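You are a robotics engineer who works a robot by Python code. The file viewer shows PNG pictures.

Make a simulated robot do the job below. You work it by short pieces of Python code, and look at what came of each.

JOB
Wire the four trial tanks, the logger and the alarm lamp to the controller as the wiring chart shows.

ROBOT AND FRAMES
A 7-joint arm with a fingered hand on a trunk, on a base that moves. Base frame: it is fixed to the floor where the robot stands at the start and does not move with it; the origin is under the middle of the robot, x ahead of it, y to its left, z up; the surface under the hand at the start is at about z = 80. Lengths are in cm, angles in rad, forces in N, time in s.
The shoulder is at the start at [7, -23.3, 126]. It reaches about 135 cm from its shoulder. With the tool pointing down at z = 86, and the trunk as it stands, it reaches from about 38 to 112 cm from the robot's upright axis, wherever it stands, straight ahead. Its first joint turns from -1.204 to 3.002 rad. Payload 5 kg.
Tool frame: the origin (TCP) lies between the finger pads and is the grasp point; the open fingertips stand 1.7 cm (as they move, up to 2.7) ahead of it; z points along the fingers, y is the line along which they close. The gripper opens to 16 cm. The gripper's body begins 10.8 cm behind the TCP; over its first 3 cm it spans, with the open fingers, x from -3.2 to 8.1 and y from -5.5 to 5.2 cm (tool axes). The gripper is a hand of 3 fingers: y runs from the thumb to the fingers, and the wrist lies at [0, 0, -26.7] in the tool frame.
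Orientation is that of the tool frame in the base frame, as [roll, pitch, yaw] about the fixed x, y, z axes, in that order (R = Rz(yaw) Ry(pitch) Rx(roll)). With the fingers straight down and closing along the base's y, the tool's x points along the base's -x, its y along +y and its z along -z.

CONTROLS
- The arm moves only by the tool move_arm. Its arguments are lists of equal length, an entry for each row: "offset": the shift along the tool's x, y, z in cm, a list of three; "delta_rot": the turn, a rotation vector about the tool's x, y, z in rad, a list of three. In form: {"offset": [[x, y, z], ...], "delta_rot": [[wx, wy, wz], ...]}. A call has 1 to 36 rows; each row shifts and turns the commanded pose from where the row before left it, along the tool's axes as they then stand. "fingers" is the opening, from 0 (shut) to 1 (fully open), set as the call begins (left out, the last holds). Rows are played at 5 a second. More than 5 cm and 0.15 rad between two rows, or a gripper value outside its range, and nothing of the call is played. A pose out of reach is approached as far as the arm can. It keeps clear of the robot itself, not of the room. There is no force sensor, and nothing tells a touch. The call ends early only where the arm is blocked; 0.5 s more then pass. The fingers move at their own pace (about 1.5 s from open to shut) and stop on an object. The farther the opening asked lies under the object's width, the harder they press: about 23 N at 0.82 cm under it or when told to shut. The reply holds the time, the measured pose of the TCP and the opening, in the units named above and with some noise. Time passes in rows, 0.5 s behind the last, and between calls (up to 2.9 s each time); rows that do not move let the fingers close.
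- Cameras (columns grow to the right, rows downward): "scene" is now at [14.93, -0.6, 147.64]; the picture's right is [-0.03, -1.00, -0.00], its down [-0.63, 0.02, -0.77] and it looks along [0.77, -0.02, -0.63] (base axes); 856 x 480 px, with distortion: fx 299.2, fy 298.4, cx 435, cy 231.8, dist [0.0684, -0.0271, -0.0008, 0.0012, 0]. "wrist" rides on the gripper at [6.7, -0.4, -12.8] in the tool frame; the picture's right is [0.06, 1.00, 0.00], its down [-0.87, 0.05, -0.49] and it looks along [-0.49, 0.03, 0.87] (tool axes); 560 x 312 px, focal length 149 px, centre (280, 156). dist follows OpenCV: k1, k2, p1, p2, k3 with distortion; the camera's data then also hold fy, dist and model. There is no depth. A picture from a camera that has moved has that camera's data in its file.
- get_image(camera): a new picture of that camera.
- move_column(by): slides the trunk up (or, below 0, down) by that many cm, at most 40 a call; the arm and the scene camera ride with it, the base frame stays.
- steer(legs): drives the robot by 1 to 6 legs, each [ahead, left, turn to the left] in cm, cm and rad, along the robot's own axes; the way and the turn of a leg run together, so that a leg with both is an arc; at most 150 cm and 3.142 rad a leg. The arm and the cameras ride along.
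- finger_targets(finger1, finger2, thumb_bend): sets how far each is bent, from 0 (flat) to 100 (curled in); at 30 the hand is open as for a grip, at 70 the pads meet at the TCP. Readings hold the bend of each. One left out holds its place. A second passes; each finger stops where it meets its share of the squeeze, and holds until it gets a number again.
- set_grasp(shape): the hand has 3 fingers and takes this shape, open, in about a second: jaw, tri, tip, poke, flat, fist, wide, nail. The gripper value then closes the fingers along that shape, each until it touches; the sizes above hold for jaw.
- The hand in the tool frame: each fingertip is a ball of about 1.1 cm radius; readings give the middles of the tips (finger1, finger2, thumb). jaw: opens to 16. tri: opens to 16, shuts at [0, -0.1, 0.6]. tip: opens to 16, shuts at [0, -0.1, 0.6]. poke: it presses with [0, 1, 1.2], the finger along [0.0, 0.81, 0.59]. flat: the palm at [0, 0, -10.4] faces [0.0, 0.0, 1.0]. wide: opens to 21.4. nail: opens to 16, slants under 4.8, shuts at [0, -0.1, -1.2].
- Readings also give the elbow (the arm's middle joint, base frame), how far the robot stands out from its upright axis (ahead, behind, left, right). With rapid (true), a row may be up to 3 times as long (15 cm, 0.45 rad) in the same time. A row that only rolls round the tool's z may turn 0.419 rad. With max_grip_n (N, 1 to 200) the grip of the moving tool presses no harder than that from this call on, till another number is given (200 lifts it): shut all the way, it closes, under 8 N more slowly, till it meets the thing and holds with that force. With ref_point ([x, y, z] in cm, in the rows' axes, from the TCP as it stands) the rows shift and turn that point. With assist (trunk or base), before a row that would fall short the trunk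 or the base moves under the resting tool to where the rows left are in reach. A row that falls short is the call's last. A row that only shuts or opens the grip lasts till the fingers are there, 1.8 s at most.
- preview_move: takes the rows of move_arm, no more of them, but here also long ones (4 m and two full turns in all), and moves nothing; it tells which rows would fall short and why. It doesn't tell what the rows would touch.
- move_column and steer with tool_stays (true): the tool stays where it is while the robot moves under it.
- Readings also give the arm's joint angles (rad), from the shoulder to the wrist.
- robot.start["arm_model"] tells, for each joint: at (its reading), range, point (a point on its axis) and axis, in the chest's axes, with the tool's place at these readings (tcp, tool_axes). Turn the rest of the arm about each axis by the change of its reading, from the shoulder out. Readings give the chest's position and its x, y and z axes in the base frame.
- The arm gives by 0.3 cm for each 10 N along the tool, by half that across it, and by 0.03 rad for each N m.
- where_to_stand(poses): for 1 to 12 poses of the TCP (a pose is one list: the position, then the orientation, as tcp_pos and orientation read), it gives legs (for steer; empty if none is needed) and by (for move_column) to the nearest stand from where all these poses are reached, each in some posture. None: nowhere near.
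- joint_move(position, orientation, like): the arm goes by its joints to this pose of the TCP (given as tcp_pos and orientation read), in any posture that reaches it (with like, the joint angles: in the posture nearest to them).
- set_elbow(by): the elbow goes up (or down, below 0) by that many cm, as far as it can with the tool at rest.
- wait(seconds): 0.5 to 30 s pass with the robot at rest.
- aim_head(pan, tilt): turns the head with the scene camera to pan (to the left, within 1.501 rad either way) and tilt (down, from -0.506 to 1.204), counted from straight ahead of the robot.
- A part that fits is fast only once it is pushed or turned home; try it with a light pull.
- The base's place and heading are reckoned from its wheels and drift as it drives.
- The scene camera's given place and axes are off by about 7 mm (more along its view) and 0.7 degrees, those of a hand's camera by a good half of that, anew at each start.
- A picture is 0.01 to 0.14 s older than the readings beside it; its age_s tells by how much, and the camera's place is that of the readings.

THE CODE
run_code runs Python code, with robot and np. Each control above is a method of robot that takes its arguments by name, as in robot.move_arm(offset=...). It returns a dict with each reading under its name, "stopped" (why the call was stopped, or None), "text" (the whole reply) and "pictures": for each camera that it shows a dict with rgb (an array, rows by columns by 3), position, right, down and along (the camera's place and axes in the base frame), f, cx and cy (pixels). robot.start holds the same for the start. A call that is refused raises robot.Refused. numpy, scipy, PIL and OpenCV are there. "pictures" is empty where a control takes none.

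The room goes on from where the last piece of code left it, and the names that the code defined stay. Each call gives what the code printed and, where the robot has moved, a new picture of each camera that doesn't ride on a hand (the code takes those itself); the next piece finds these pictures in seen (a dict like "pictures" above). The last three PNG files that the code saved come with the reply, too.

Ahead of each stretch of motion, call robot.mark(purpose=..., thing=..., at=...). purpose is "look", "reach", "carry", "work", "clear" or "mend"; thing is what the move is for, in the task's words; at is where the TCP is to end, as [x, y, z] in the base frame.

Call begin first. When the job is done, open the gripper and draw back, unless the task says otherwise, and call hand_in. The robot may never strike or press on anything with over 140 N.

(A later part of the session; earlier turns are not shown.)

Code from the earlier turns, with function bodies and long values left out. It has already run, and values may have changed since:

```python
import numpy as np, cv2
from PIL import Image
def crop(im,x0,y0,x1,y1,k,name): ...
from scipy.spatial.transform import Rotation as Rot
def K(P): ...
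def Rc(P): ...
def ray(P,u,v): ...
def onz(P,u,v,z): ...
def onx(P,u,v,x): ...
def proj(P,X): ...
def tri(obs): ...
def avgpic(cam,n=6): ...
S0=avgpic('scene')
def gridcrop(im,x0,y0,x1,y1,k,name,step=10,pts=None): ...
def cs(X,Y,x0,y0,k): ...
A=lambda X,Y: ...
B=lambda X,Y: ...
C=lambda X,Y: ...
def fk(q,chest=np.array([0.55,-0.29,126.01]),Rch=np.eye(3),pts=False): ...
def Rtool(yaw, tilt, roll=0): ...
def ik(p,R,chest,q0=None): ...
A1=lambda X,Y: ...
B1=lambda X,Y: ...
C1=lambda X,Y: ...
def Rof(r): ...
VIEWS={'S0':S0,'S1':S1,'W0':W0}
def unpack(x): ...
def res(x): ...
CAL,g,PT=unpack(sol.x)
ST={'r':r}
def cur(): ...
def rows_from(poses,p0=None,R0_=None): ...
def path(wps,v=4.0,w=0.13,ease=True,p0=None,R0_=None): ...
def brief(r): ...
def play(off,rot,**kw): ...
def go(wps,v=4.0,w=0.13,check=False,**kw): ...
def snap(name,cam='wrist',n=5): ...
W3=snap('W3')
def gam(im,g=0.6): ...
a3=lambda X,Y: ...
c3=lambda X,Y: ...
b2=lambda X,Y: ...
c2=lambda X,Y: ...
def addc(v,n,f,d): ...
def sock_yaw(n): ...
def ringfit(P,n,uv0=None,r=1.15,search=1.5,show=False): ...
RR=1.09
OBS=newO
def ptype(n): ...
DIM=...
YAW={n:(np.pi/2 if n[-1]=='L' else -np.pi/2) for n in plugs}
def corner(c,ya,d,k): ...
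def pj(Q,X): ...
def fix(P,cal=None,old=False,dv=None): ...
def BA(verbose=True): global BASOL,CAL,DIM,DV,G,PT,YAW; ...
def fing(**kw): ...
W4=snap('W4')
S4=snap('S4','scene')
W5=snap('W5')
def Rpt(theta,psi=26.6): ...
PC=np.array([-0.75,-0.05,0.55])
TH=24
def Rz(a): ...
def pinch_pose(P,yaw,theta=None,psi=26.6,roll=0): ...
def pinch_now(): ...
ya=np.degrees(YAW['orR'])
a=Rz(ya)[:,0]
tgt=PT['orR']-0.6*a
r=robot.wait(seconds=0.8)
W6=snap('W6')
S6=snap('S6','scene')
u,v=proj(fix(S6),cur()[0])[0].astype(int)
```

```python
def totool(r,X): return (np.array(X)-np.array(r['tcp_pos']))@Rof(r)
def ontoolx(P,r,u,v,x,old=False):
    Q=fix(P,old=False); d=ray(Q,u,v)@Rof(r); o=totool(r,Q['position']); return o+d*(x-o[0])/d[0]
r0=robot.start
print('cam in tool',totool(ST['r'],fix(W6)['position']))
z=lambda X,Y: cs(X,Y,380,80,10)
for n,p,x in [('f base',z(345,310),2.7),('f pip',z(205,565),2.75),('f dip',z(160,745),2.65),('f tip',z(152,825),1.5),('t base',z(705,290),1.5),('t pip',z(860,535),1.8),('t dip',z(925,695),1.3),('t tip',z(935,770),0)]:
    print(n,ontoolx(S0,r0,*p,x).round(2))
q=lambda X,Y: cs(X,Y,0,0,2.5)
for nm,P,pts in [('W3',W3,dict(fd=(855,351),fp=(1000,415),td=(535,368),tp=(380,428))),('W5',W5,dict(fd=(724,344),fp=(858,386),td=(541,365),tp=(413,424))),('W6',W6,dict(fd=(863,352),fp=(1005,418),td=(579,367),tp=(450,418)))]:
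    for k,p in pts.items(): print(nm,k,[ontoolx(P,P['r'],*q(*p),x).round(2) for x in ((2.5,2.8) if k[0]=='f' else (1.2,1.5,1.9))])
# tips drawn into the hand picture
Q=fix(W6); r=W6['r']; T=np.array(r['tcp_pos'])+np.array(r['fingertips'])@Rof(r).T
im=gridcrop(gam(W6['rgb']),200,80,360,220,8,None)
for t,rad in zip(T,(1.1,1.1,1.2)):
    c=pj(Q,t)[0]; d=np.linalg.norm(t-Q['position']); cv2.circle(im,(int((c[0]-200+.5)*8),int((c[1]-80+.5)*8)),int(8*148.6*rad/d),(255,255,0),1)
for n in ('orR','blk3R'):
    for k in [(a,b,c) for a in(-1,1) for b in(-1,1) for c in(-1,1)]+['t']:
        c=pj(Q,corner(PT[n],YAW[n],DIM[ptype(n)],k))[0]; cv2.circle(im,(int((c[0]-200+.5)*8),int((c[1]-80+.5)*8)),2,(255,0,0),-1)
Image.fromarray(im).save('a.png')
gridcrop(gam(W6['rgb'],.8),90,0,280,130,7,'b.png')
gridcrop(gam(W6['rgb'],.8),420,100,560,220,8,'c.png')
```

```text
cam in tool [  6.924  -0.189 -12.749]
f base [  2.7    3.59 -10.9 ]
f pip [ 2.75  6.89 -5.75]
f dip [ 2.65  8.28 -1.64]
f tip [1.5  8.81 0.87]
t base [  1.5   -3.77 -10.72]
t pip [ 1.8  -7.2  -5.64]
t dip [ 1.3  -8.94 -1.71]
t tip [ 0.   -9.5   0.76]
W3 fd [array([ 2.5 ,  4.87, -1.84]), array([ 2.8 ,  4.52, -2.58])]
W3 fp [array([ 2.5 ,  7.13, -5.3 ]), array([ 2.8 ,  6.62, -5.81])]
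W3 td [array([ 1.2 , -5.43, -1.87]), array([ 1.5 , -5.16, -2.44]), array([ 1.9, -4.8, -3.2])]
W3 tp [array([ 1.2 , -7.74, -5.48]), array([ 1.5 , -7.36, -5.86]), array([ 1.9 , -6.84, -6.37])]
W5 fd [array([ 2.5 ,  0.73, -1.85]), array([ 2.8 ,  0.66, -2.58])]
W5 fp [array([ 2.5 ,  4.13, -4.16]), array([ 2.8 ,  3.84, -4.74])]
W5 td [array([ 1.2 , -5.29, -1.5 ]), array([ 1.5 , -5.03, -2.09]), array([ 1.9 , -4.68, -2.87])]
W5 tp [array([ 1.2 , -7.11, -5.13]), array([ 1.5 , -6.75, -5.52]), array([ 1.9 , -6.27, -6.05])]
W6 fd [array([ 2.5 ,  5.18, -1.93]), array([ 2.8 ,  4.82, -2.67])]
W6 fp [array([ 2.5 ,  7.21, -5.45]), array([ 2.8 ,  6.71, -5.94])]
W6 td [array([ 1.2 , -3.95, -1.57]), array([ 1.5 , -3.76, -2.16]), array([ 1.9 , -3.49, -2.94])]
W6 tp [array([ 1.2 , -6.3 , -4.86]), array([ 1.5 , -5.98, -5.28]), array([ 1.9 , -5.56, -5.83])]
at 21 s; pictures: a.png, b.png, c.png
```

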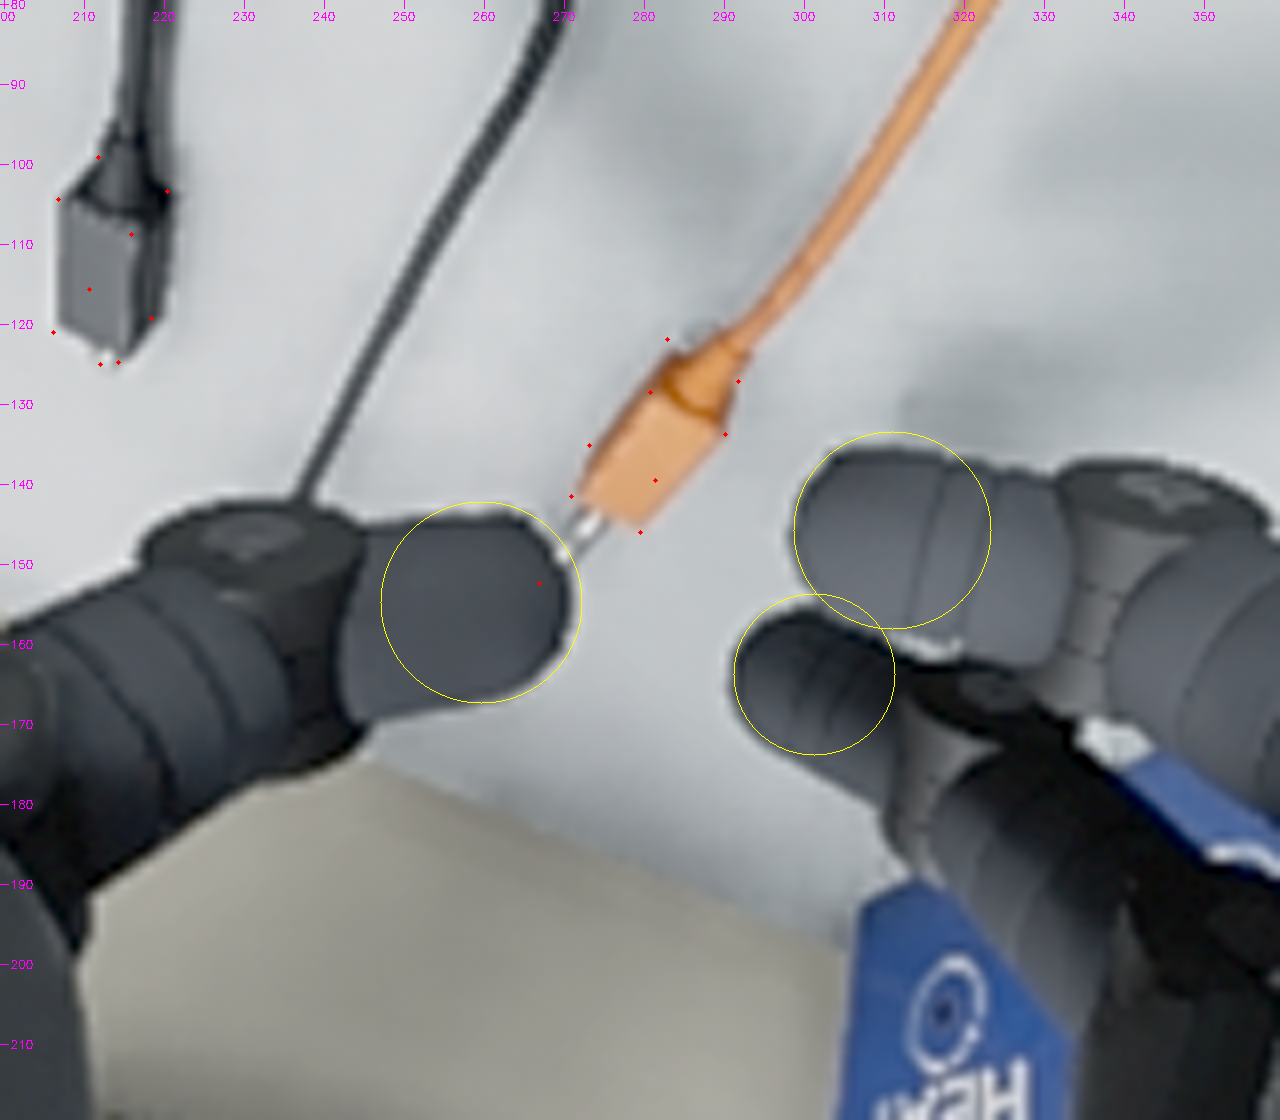

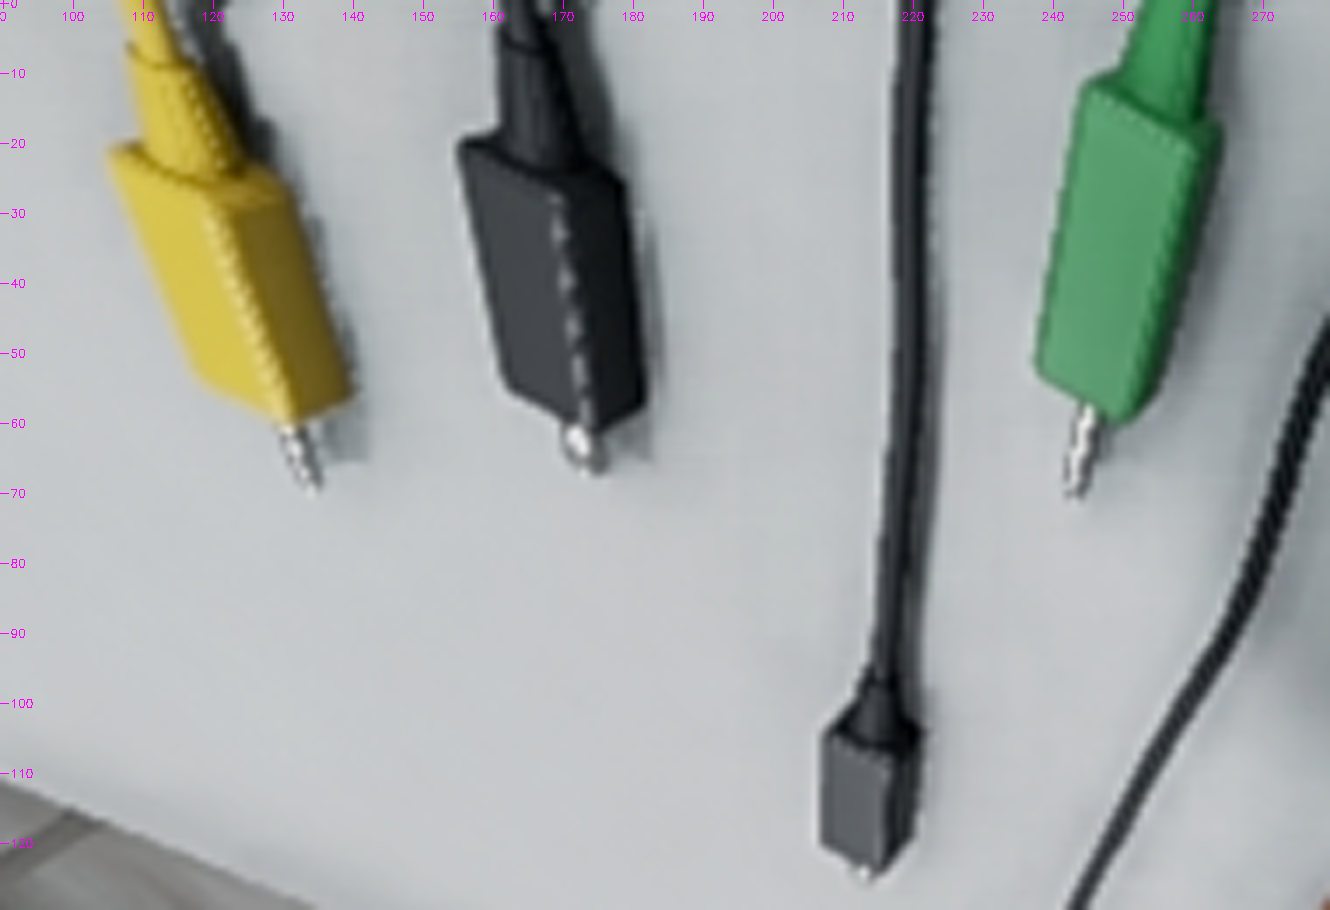

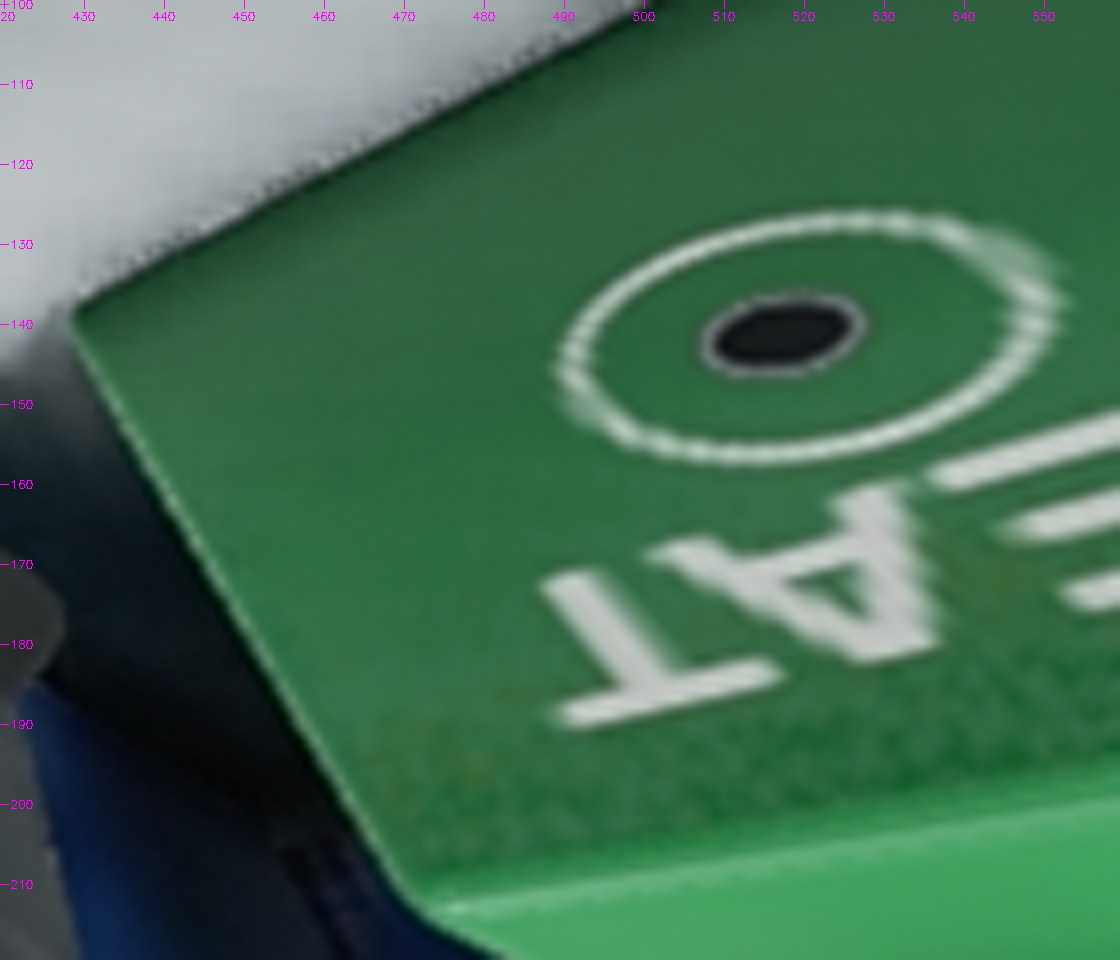

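```python
b6=lambda X,Y: cs(X,Y,90,0,7); c6=lambda X,Y: cs(X,Y,200,80,8)
addc('W6','yelR',b6,{(-1,-1,1):(105,150),(-1,1,1):(205,198),(-1,1,-1):(281,178),(1,-1,1):(198,379),(1,1,1):(287,427),(1,1,-1):(354,396),'t':(315,487)})
addc('W6','blk2R',b6,{(-1,-1,1):(456,143),(-1,1,1):(556,191),(-1,1,-1):(626,178),(1,-1,1):(505,391),(1,1,1):(592,436),(1,1,-1):(646,408),'t':(588,466)})
addc('W6','grnR',b6,{(-1,-1,1):(1082,80),(-1,1,1):(1193,141),(-1,1,-1):(1222,127),(1,-1,1):(1034,370),(1,1,1):(1127,427),'t':(1074,494)})
addc('W6','orR',c6,{(-1,-1,1):(660,392),(-1,1,1):(725,434),(1,-1,1):(576,495),(1,1,1):(637,529)})
OBS.append(('W6','GH',*cs(783,334,420,100,8))); OBS.append(('W6','BH',*c6(942,1012)))
for v,n in [('W5','BP'),('W4','BP')]:
    c,s=ringfit(VIEWS[v],n,None,RR); print(c,s); OBS.append((v,n,*c))
BA()
for n in ('orR','blk4R','yelR'): print(n,PT[n],np.degrees(YAW[n]))
print('cam in tool',totool(ST['r'],fix(W6)['position']))
```

```text
[382.202 149.498] 76.34857472419988
[382.204 149.488] 70.78459328497155
S0 44 rms 0.21 dv [ 0.    -0.003 -0.     0.    -0.    -0.   ] []
S1 42 rms 0.18 dv [-0.001  0.001  0.001  0.    -0.     0.   ] []
S2 2 rms 0.06 dv [-0.002  0.003 -0.001 -0.    -0.    -0.   ] []
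S3 2 rms 0.04 dv [ 0.003 -0.001 -0.001  0.     0.    -0.   ] []
W0 35 rms 0.23 dv [ 0.001  0.002 -0.006 -0.     0.     0.   ] []
W2 32 rms 0.44 dv [-0.002 -0.009  0.014  0.    -0.001 -0.001] []
W3 37 rms 0.37 dv [ 0.02  -0.01   0.022  0.     0.     0.001] []
W4 1 rms 0.02 dv [ 0.001  0.007 -0.001 -0.     0.     0.   ] []
W5 1 rms 0.02 dv [ 0.002  0.006 -0.001 -0.     0.     0.   ] []
W6 26 rms 0.32 dv [-0.02   0.    -0.038  0.     0.    -0.001] []
{'w': array([ 0.151, -0.225, -0.261,  0.   , -0.004, -0.004]), 's': array([ 0.146, -0.392, -0.292, -0.015, -0.008,  0.01 ]), 'd': array([ 0.366,  0.29 , -0.002]), 'k': array([ 0.001, -0.854, -0.381]), 'ks': array([-0.002, -0.432, -0.522])}
sd [0.096 0.112 0.126 0.002 0.002 0.003] [0.157 0.129 0.004]
G [ 80.282 109.381   0.046]
{'blk': array([2.653, 1.047, 1.125, 0.919]), 'col': array([2.652, 1.094, 1.111, 1.395]), 'or': array([2.651, 1.192, 1.099, 3.045]), 'wh': array([3.   , 1.6  , 1.065, 1.2  ])}
DATA [109.94  12.19  96.  ] [0.16 0.16 0.15] yaw -2.6
ALARM [109.3   -1.78  96.  ] [0.13 0.14 0.15] yaw -2.6
P1 [110.1   15.69  90.02] [0.17 0.17 0.15] yaw -2.6
P2 [109.77   8.69  90.01] [0.15 0.16 0.15] yaw -2.6
P3 [109.46   1.69  90.01] [0.13 0.14 0.15] yaw -2.6
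P4 [109.13  -5.3   90.  ] [0.12 0.13 0.15] yaw -2.6
H1 [110.09  15.69  84.  ] [0.17 0.17 0.16] yaw -2.6
H2 [109.78   8.69  84.  ] [0.15 0.16 0.16] yaw -2.6
H3 [109.46   1.69  84.  ] [0.13 0.14 0.16] yaw -2.6
H4 [109.14  -5.3   84.01] [0.12 0.13 0.16] yaw -2.6
LOG [113.53  15.52 105.22] [0.27 0.19 0.19] yaw -2.3
LAMP [113.79  -6.47 105.11] [0.43 0.15 0.28] yaw -2.3
RP [109.72  53.28  84.1 ] [0.29 0.27 0.16] yaw 1.8
RH [109.93  46.29  84.1 ] [0.27 0.25 0.16] yaw 1.8
YP [111.63  33.68  84.1 ] [0.22 0.22 0.16] yaw -3.2
YH [111.23  26.69  84.1 ] [0.2  0.2  0.16] yaw -3.2
GP [113.49 -16.85  84.09] [0.12 0.11 0.16] yaw -0.3
GH [113.46 -23.86  84.09] [0.12 0.11 0.16] yaw -0.3
BP [111.92 -36.17  84.1 ] [0.13 0.09 0.16] yaw -3.2
BH [111.53 -43.17  84.1 ] [0.14 0.11 0.16] yaw -3.2
orR [100.726 -35.683  80.83 ] -94.1494074096964
blk4R [ 95.568 -43.915  80.846] -90.0
yelR [ 83.744 -33.784  80.842] -89.56644647435053
cam in tool [  6.942  -0.198 -12.909]
at 21 s; pictures: none, as the robot has not moved
```

```python
r=fing(finger2=73,thumb_bend=52)
tips=np.array(r['fingertips']); F=tips[1]; T=np.array([0,-2.42,-0.5])
def make_frame(F,T,theta,dskew):
    left=(F-T)/np.linalg.norm(F-T); z=np.array([0,0,1.]); up0=-(z-left*(left@z)); up0/=np.linalg.norm(up0); pin0=np.cross(left,up0)
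    t=np.radians(theta); pin=pin0*np.cos(t)-up0*np.sin(t); up=np.cross(pin,left)
    M=np.array([pin,left,up]).T@Rz(dskew)
    return (F+T)/2,M
def clear(PC,M,tips):
    d=dict(f1=tips[0],f2=tips[1],th=T,thopen=tips[2],tDIP=[0,-4.6,-1.7],tPIP=[0,-6.5,-5.3],f1DIP=[1.5,5,-2],f1PIP=[1.5,7.1,-5.5],f2DIP=[-1.5,2.4,-1.3],f2PIP=[-1.5,4.7,-4.6],palm=[0,0,-13.5],cam=[8.1,0,-10.8],wrist=[0,0,-26.7])
    for k,p in d.items(): print('  ',k,((np.array(p)-PC)@M).round(2))
for th,ds in [(20,6)]:
    PC,MP=make_frame(F,T,th,ds); print(th,ds,PC,MP); clear(PC,MP,tips)
```

```text
t 21.7 tcp [100.6, -34.24, 84.84] yaw -69.0 tilt 21.3 roll -10.4 w 6.38 bend [66.0, 73.0, 52.0] tips [[1.5, 2.8, -1.16], [-1.5, 0.38, 0.22], [0.04, -4.74, 0.49]] q [ 1.96  0.68 -2.4   1.66 -1.33  0.    2.05]  
20 6 [-0.75 -1.02 -0.14] [[-0.836 -0.375 -0.4  ]
 [-0.418  0.908  0.022]
 [ 0.355  0.185 -0.916]]
   f1 [-3.84  2.44  0.12]
   f2 [0.17 1.62 0.  ]
   th [-0.17 -1.62 -0.  ]
   thopen [ 1.12 -3.56 -0.97]
   tDIP [ 0.31 -3.82  1.05]
   tPIP [-0.17 -6.21  4.31]
   f1DIP [-5.06  4.28  0.94]
   f1PIP [-7.18  5.54  4.19]
   f2DIP [-1.21  3.17  1.44]
   f2PIP [-3.34  4.65  4.51]
   palm [-5.79 -1.83 11.97]
   cam [-11.61  -4.37   6.26]
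   wrist [-10.48  -4.27  24.06]
at 22 s; pictures: scene
```

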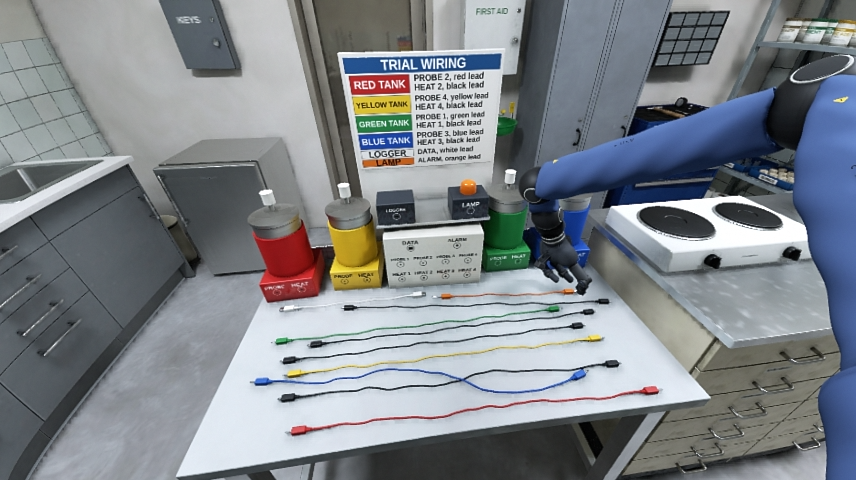

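```python
r=fing(finger2=64,thumb_bend=64)
tips=np.array(r['fingertips'])
F=np.array([-1.5,1.45,.6]); T=np.array([0,-1.55,.5])
PC,MP=make_frame(F,T,24,4); print(PC,MP)
for k,p in dict(f1=tips[0],f2=tips[1],th=tips[2],tDIP=[0,-3.3,-1.3],tPIP=[0,-5.2,-4.9],f1DIP=[1.5,5,-2],f1PIP=[1.5,7.1,-5.5],f2DIP=[-1.5,3.1,-1.2],f2PIP=[-1.5,5.1,-4.8],palm=[0,0,-13.5],cam=[8.1,0,-10.8],wrist=[0,0,-26.7]).items(): print('  ',k,((np.array(p)-PC)@MP).round(2))
```

```text
t 22.6 tcp [100.6, -34.24, 84.84] yaw -69.0 tilt 21.3 roll -10.4 w 4.22 bend [66.0, 64.0, 64.0] tips [[1.5, 2.8, -1.16], [-1.48, 2.23, 0.63], [0.05, -2.41, 0.47]] q [ 1.96  0.68 -2.4   1.66 -1.33  0.    2.05]  
[-0.75 -0.05  0.55] [[-0.841 -0.389 -0.376]
 [-0.356  0.921 -0.158]
 [ 0.408  0.001 -0.913]]
   f1 [-3.6   1.75  0.27]
   f2 [-0.17  2.38 -0.16]
   th [ 0.13 -2.49  0.14]
   tDIP [-0.23 -3.29  1.92]
   tPIP [-1.02 -5.04  5.51]
   f1DIP [-4.73  3.77  0.69]
   f1PIP [-6.9   5.7   3.55]
   f2DIP [-1.2   3.19  1.38]
   f2PIP [-3.38  5.03  4.36]
   palm [-6.38 -0.27 12.54]
   cam [-12.09  -3.41   7.03]
   wrist [-11.76  -0.28  24.59]
at 23 s; pictures: scene
```

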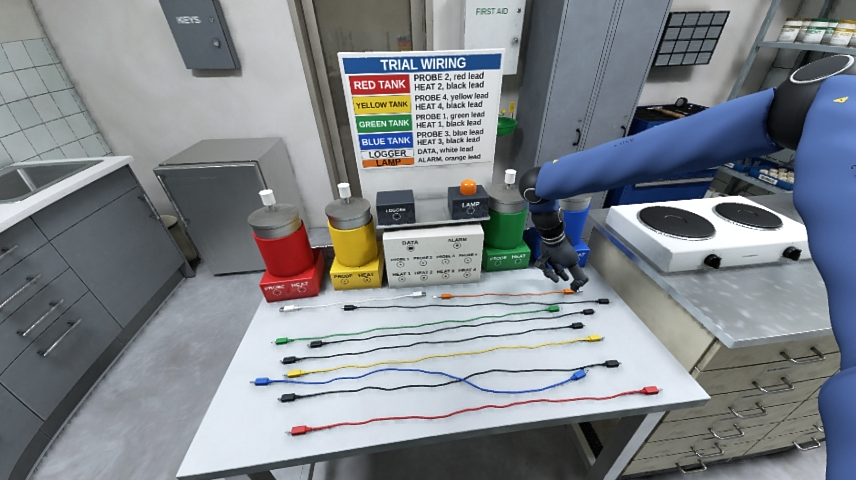

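```python
PC,MP=make_frame(F,T,20,3)
def pinch_pose(P,yaw,pitch=0,roll=0):
    R=Rz(yaw)@Rot.from_euler('y',-pitch,degrees=True).as_matrix()@Rot.from_euler('x',roll,degrees=True).as_matrix()@MP.T; return np.array(P,float)-R@PC,R
def pinch_now():
    p,R=cur(); M=R@MP; e=Rot.from_matrix(M).as_euler('ZYX',degrees=True); return p+R@PC,np.array([e[0],-e[1],e[2]])
ya=np.degrees(YAW['orR']); a=Rz(ya)[:,0]
tgt=PT['orR']-0.3*a; tgt[2]=82.1
r=go([pinch_pose(tgt,ya)],v=1.0,w=0.05); print(tgt,pinch_now())
def nudge(d,n=1,**kw):
    p,R=cur(); return play([(R.T@np.array(d,float)/n).tolist()]*n,[[0,0,0]]*n,**kw)
for i in range(3):
    nudge([0,0,-.25]); print(pinch_now())
W7=snap('W7')
gridcrop(gam(W7['rgb']),220,100,340,200,10,'c.png')
```

```text
t 23.6 tcp [100.67, -34.54, 82.28] yaw -71.8 tilt 19.0 roll -7.5 w 4.21 bend [66.0, 64.0, 64.0] tips [[1.5, 2.8, -1.16], [-1.51, 2.25, 0.7], [0.05, -2.41, 0.47]] q [ 1.93  0.72 -2.38  1.65 -1.27 -0.    2.09]  
[100.748 -35.384  82.1  ] (array([100.867, -35.411,  82.015]), array([-94.367,   0.411,   0.058]))
t 24.1 tcp [100.59, -34.4, 81.98] yaw -71.8 tilt 19.0 roll -7.5 w 4.21 bend [66.0, 64.0, 64.0] tips [[1.5, 2.8, -1.16], [-1.51, 2.25, 0.7], [0.05, -2.41, 0.47]] q [ 1.92  0.72 -2.38  1.65 -1.26 -0.01  2.09]  
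(array([100.787, -35.271,  81.715]), array([-94.367,   0.411,   0.058]))
t 24.6 tcp [100.63, -34.47, 81.86] yaw -71.8 tilt 19.0 roll -7.5 w 4.21 bend [66.0, 64.0, 64.0] tips [[1.5, 2.8, -1.16], [-1.51, 2.25, 0.7], [0.05, -2.41, 0.47]] q [ 1.92  0.72 -2.38  1.65 -1.26 -0.01  2.09]  
(array([100.827, -35.341,  81.595]), array([-94.367,   0.411,   0.058]))
t 25.3 tcp [100.64, -34.39, 81.69] yaw -71.7 tilt 19.0 roll -7.3 w 4.21 bend [66.0, 64.0, 64.0] tips [[1.5, 2.8, -1.16], [-1.51, 2.25, 0.7], [0.05, -2.41, 0.47]] q [ 1.92  0.72 -2.38  1.65 -1.26 -0.01  2.09]  
(array([100.838, -35.261,  81.425]), array([-94.331,   0.365,   0.156]))
at 25 s; pictures: scene, c.png
```

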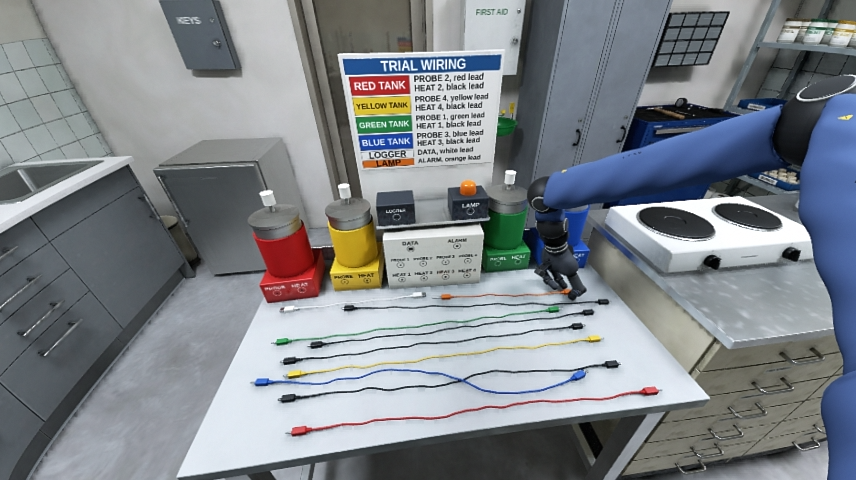

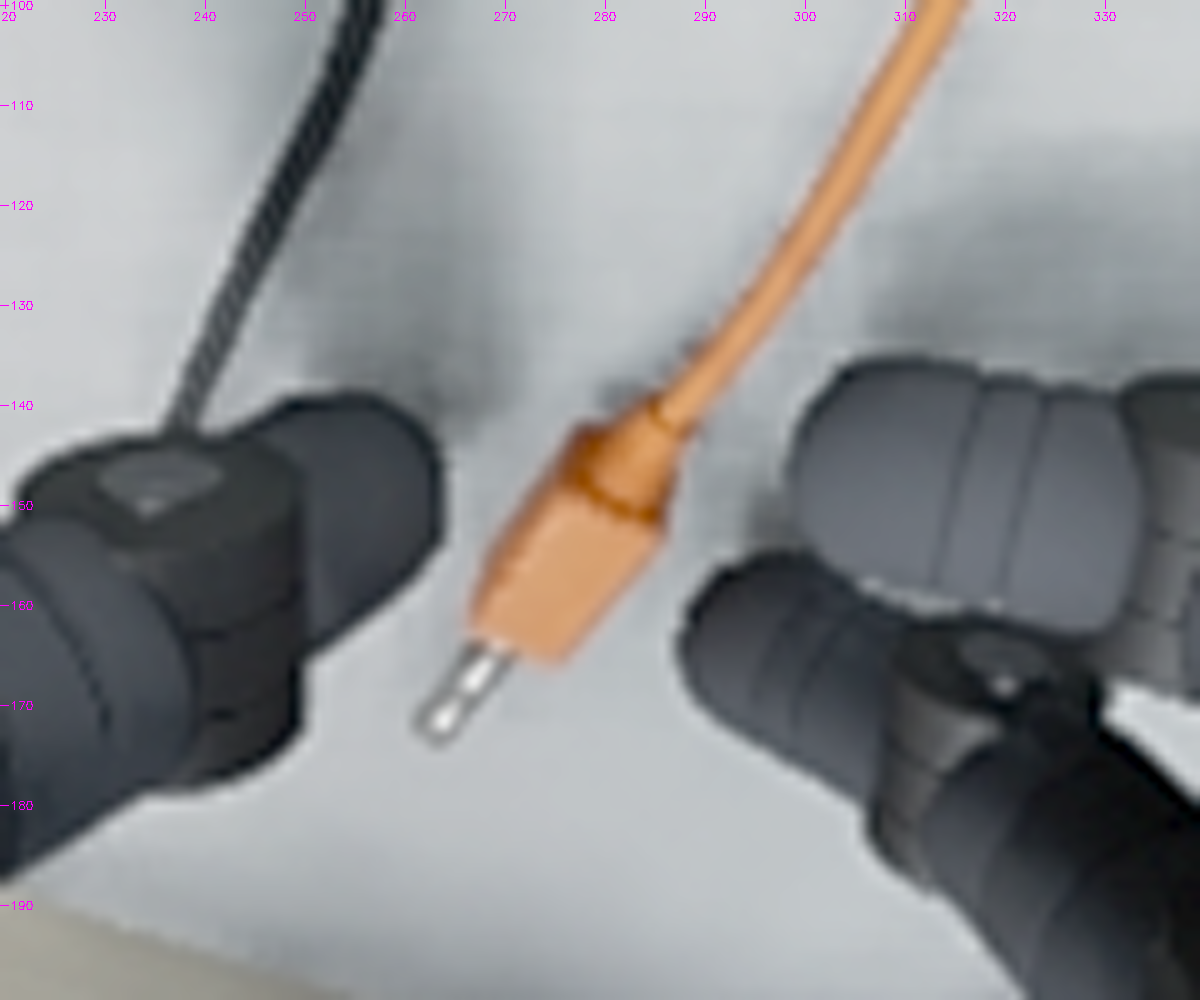

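```python
for i in range(2):
    nudge([0,0,-.2]); print(pinch_now())
```

```text
t 26.0 tcp [100.65, -34.39, 81.69] yaw -71.5 tilt 19.0 roll -7.1 w 4.21 bend [66.0, 64.0, 64.0] tips [[1.5, 2.8, -1.16], [-1.51, 2.25, 0.7], [0.05, -2.41, 0.47]] q [ 1.92  0.72 -2.38  1.65 -1.26 -0.01  2.09]  
(array([100.852, -35.26 ,  81.424]), array([-94.143,   0.273,   0.353]))
t 26.5 tcp [100.61, -34.4, 81.68] yaw -71.6 tilt 19.1 roll -7.1 w 4.2 bend [66.0, 64.0, 64.0] tips [[1.5, 2.8, -1.16], [-1.51, 2.25, 0.7], [0.05, -2.41, 0.47]] q [ 1.92  0.72 -2.38  1.65 -1.26 -0.02  2.09]  
(array([100.811, -35.27 ,  81.416]), array([-94.239,   0.354,   0.45 ]))
at 27 s; pictures: scene
```

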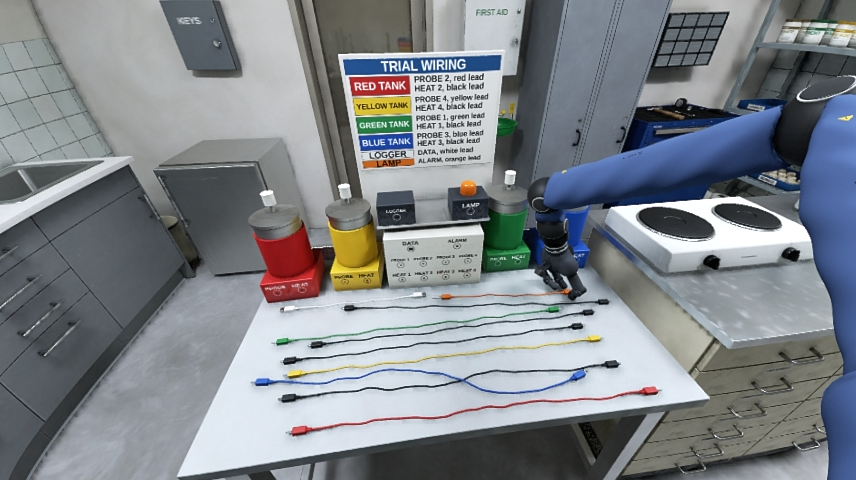

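```python
nudge([0,0,.35]); print(pinch_now())
r=fing(finger2=73,thumb_bend=73); print(pinch_now())
W8=snap('W8'); A_=gridcrop(gam(W8['rgb']),240,120,320,190,9,None)
robot.mark(purpose='carry',thing='orange lead',at=[100.7,-33,86])
r=nudge([0,1,4],4); print(pinch_now())
W9=snap('W9'); S9=snap('S9','scene'); B_=gridcrop(gam(W9['rgb']),240,120,320,190,9,None)
Image.fromarray(np.hstack([A_,B_])).save('a.png')
u,v=proj(fix(S9),cur()[0])[0].astype(int)
gridcrop(gam(S9['rgb'],.7),u-60,v-35,u+30,v+35,10,'b.png')
```

```text
t 27.2 tcp [100.58, -34.54, 81.79] yaw -71.5 tilt 19.0 roll -7.1 w 4.2 bend [66.0, 64.0, 64.0] tips [[1.5, 2.8, -1.16], [-1.41, 2.32, 0.65], [0.05, -2.41, 0.47]] q [ 1.92  0.72 -2.38  1.65 -1.26 -0.01  2.09]  
(array([100.782, -35.41 ,  81.524]), array([-94.143,   0.273,   0.353]))
t 28.4 tcp [100.79, -34.38, 81.8] yaw -71.7 tilt 19.1 roll -7.3 w 2.44 bend [66.0, 65.0, 74.0] tips [[1.53, 2.8, -1.19], [-1.49, 1.97, 0.74], [-0.01, -0.5, 0.14]] q [ 1.92  0.72 -2.38  1.65 -1.26 -0.01  2.09]  
(array([100.989, -35.251,  81.536]), array([-94.313,   0.445,   0.254]))
t 29.7 tcp [100.78, -33.56, 85.63] yaw -71.6 tilt 18.8 roll -7.2 w 2.87 bend [66.0, 67.0, 70.0] tips [[1.53, 2.8, -1.19], [-1.5, 1.71, 0.73], [-0.07, -0.89, 0.41]] q [ 1.96  0.72 -2.36  1.67 -1.31  0.02  2.09]  
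(array([100.98 , -34.429,  85.362]), array([-94.237,   0.163,   0.182]))
at 30 s; pictures: scene, a.png, b.png
```

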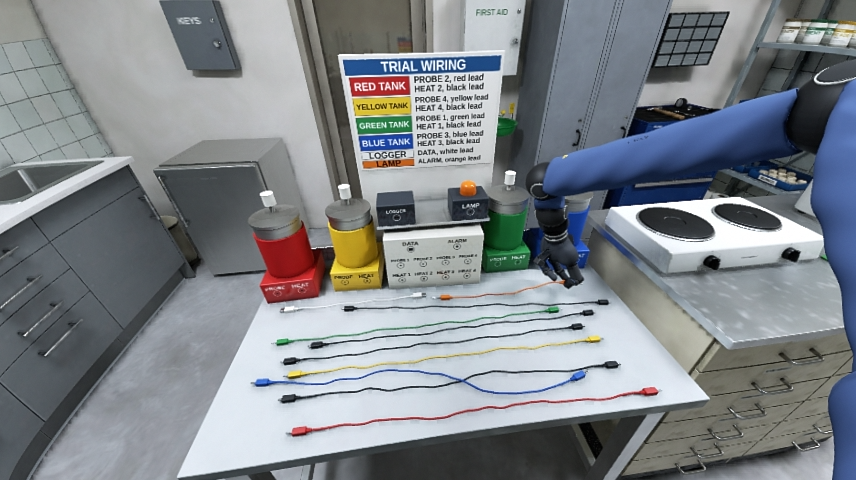

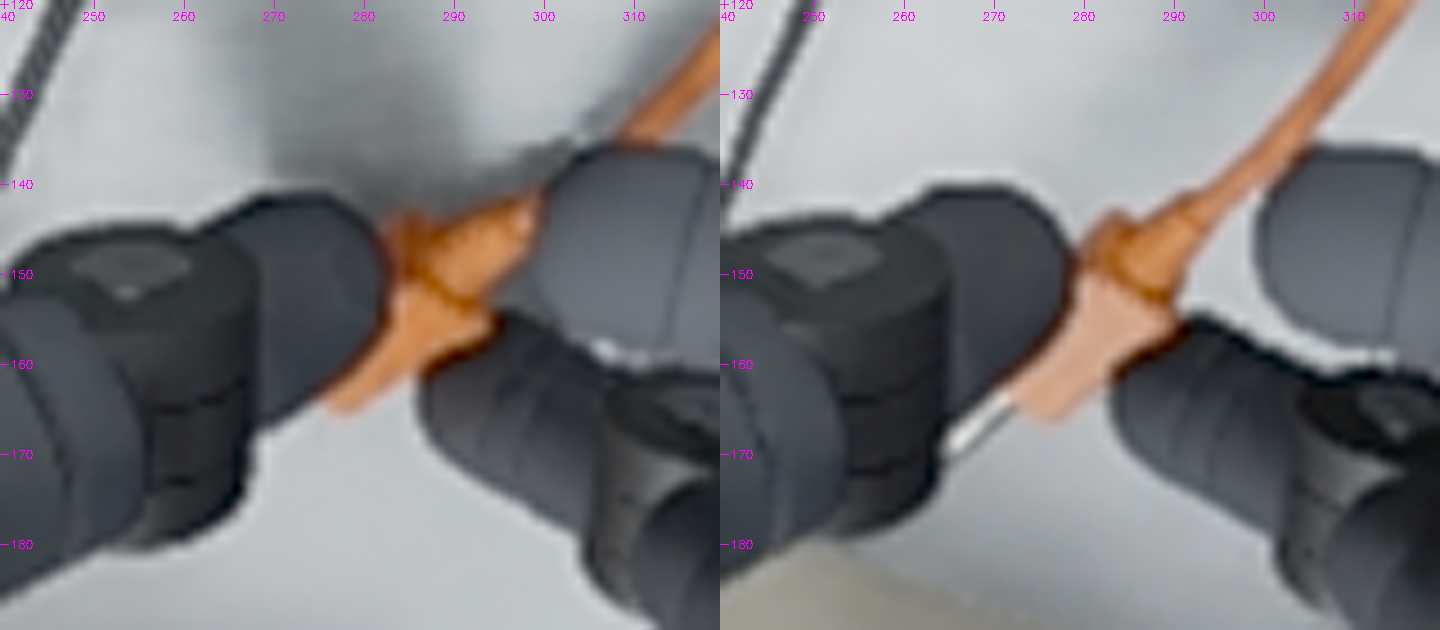

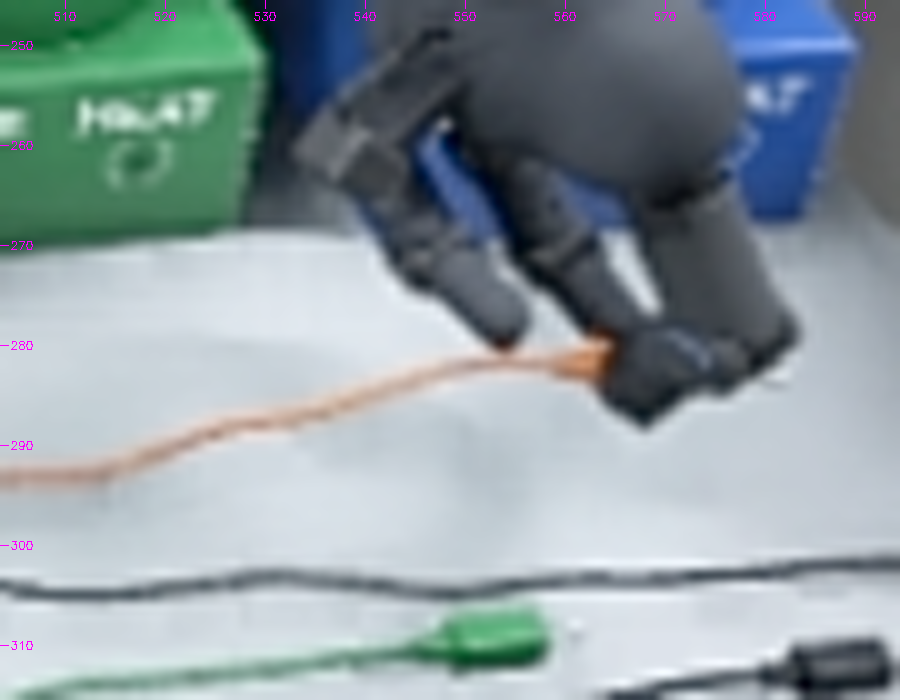

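```python
robot.mark(purpose='carry',thing='orange lead',at=[80.3,-43,82])
wps=[pinch_pose(p,-92) for p in [(101,-26,101),(100.5,-14,113),(99,-7,121),(90,-8,121.5),(80.3,-11,120.5)]]
off,rot=path(wps,v=3.0); print(len(off),robot.preview_move(offset=off,delta_rot=rot)['text'])
```

```text
23 every row is in reach
fingertips at the last pose, as now bent (base frame): [[82.1, -7.4, 121.1], [82.1, -11.1, 120.4], [79.2, -10.6, 120.6]]
at 30 s; pictures: scene
```

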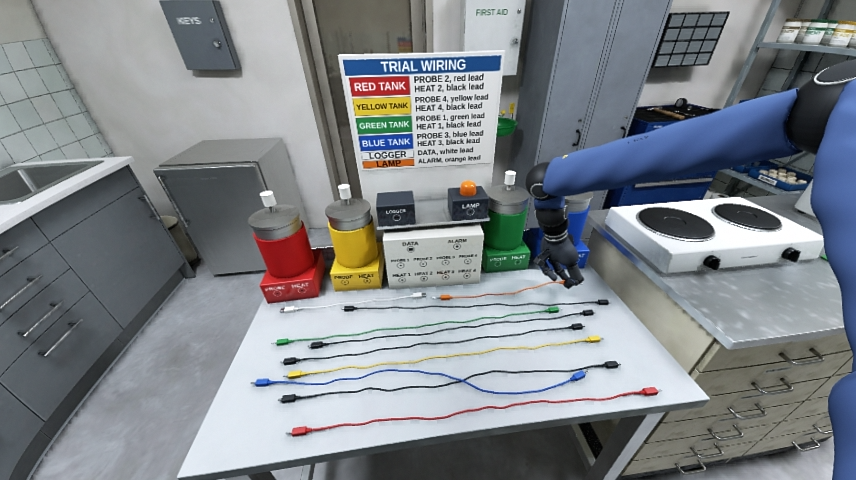

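```python
wps=[pinch_pose(p,-92) for p in [(101,-26,101),(100.5,-14,113),(99,-7,122.5),(90,-8,123.5),(80.3,-11,122.5)]]
r=go(wps,v=3.0); print(pinch_now())
W10=snap('W10'); S10=snap('S10','scene')
gridcrop(gam(W10['rgb']),240,120,320,190,9,'a.png')
gridcrop(S10['rgb'],400,130,660,430,3,'b.png',20)
```

```text
t 34.7 tcp [80.2, -10.33, 123.12] yaw -69.3 tilt 18.6 roll -7.3 w 2.18 bend [66.0, 64.0, 75.0] tips [[1.53, 2.8, -1.19], [-1.51, 2.13, 0.75], [-0.01, -0.31, -0.06]] q [ 2.72  0.43 -2.36  2.16 -1.32  0.69  2.47]  
(array([ 80.433, -11.19 , 122.848]), array([-92.002,  -0.045,   0.084]))
at 37 s; pictures: scene, a.png, b.png
```

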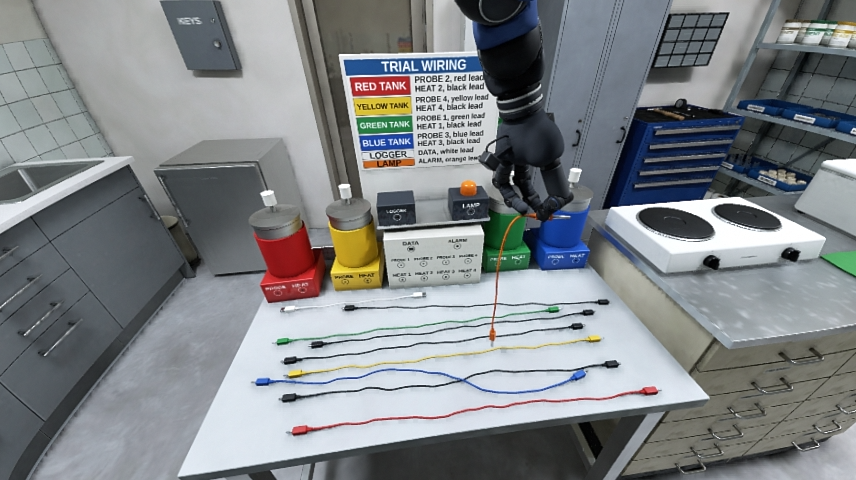

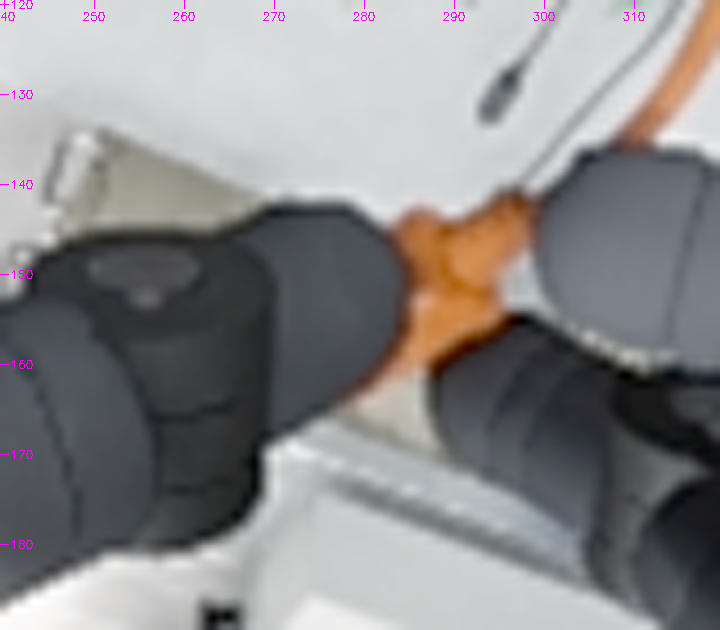

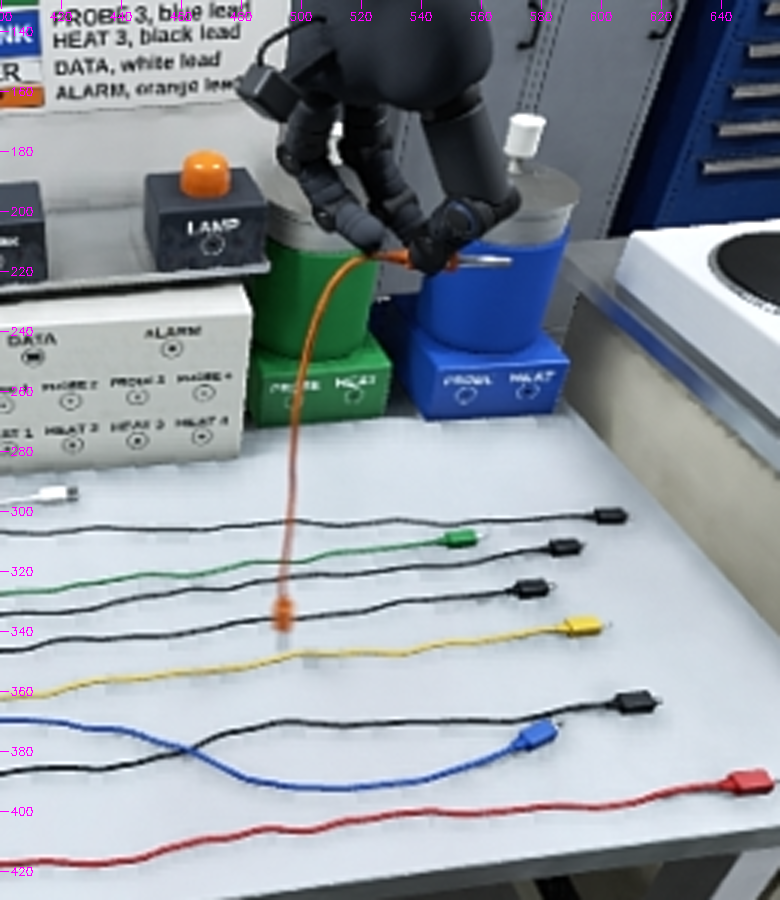

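```python
S=avgpic('scene'); Q=fix(S)
for x in (80,81,82,83): print(onx(Q,492.5,345,x))
for u,v in [(495,348),(530,346),(560,343),(595,339),(495,370),(540,371),(570,370),(600,365)]: print(onz(Q,u,v,80.5).round(1))
gridcrop(S['rgb'],460,310,540,380,8,'a.png')
```

```text
[80.    -4.863 87.894]
[81.    -5.285 86.461]
[82.    -5.707 85.029]
[83.    -6.128 83.596]
[84.2 -7.4 80.5]
[ 83.7 -16.6  80.5]
[ 83.6 -24.6  80.5]
[ 83.7 -34.2  80.5]
[78.4 -5.6 80.5]
[ 76.8 -16.2  80.5]
[ 76.2 -23.4  80.5]
[ 76.6 -31.2  80.5]
at 38 s; pictures: a.png
```

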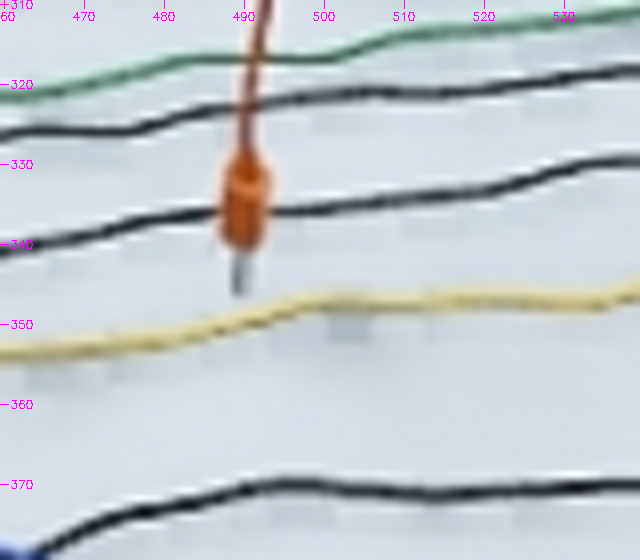

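```python
wps=[pinch_pose(p,-86) for p in [(79.3,-7.5,119),(79.5,-14,110),(79.8,-24,99.5),(80,-34,89.5),(80,-42,82.6)]]
r=go(wps,v=2.5); print(pinch_now())
W11=snap('W11'); A_=gridcrop(gam(W11['rgb']),240,120,320,190,9,None)
r=fing(finger2=76,thumb_bend=67)
W12=snap('W12'); B_=gridcrop(gam(W12['rgb']),240,120,320,190,9,None)
Image.fromarray(np.hstack([A_,B_])).save('a.png')
S=avgpic('scene');gridcrop(S['rgb'],440,290,700,430,4,'b.png',20)
```

```text
t 42.9 tcp [79.17, -41.09, 82.42] yaw -63.3 tilt 18.2 roll -7.5 w 2.15 bend [66.0, 64.0, 75.0] tips [[1.53, 2.8, -1.19], [-1.51, 2.13, 0.75], [0.11, -0.26, -0.05]] q [ 2.13  1.09 -2.54  2.13 -1.32 -0.26  2.04]  
(array([ 79.491, -41.92 ,  82.144]), array([-85.963,  -0.24 ,  -0.308]))
t 43.9 tcp [79.19, -41.06, 82.44] yaw -63.3 tilt 18.3 roll -7.6 w 3.73 bend [66.0, 72.0, 66.0] tips [[1.53, 2.8, -1.19], [-1.51, 0.6, 0.31], [0.06, -1.78, 0.47]] q [ 2.13  1.09 -2.54  2.14 -1.32 -0.26  2.04]
at 44 s; pictures: scene, a.png, b.png
```

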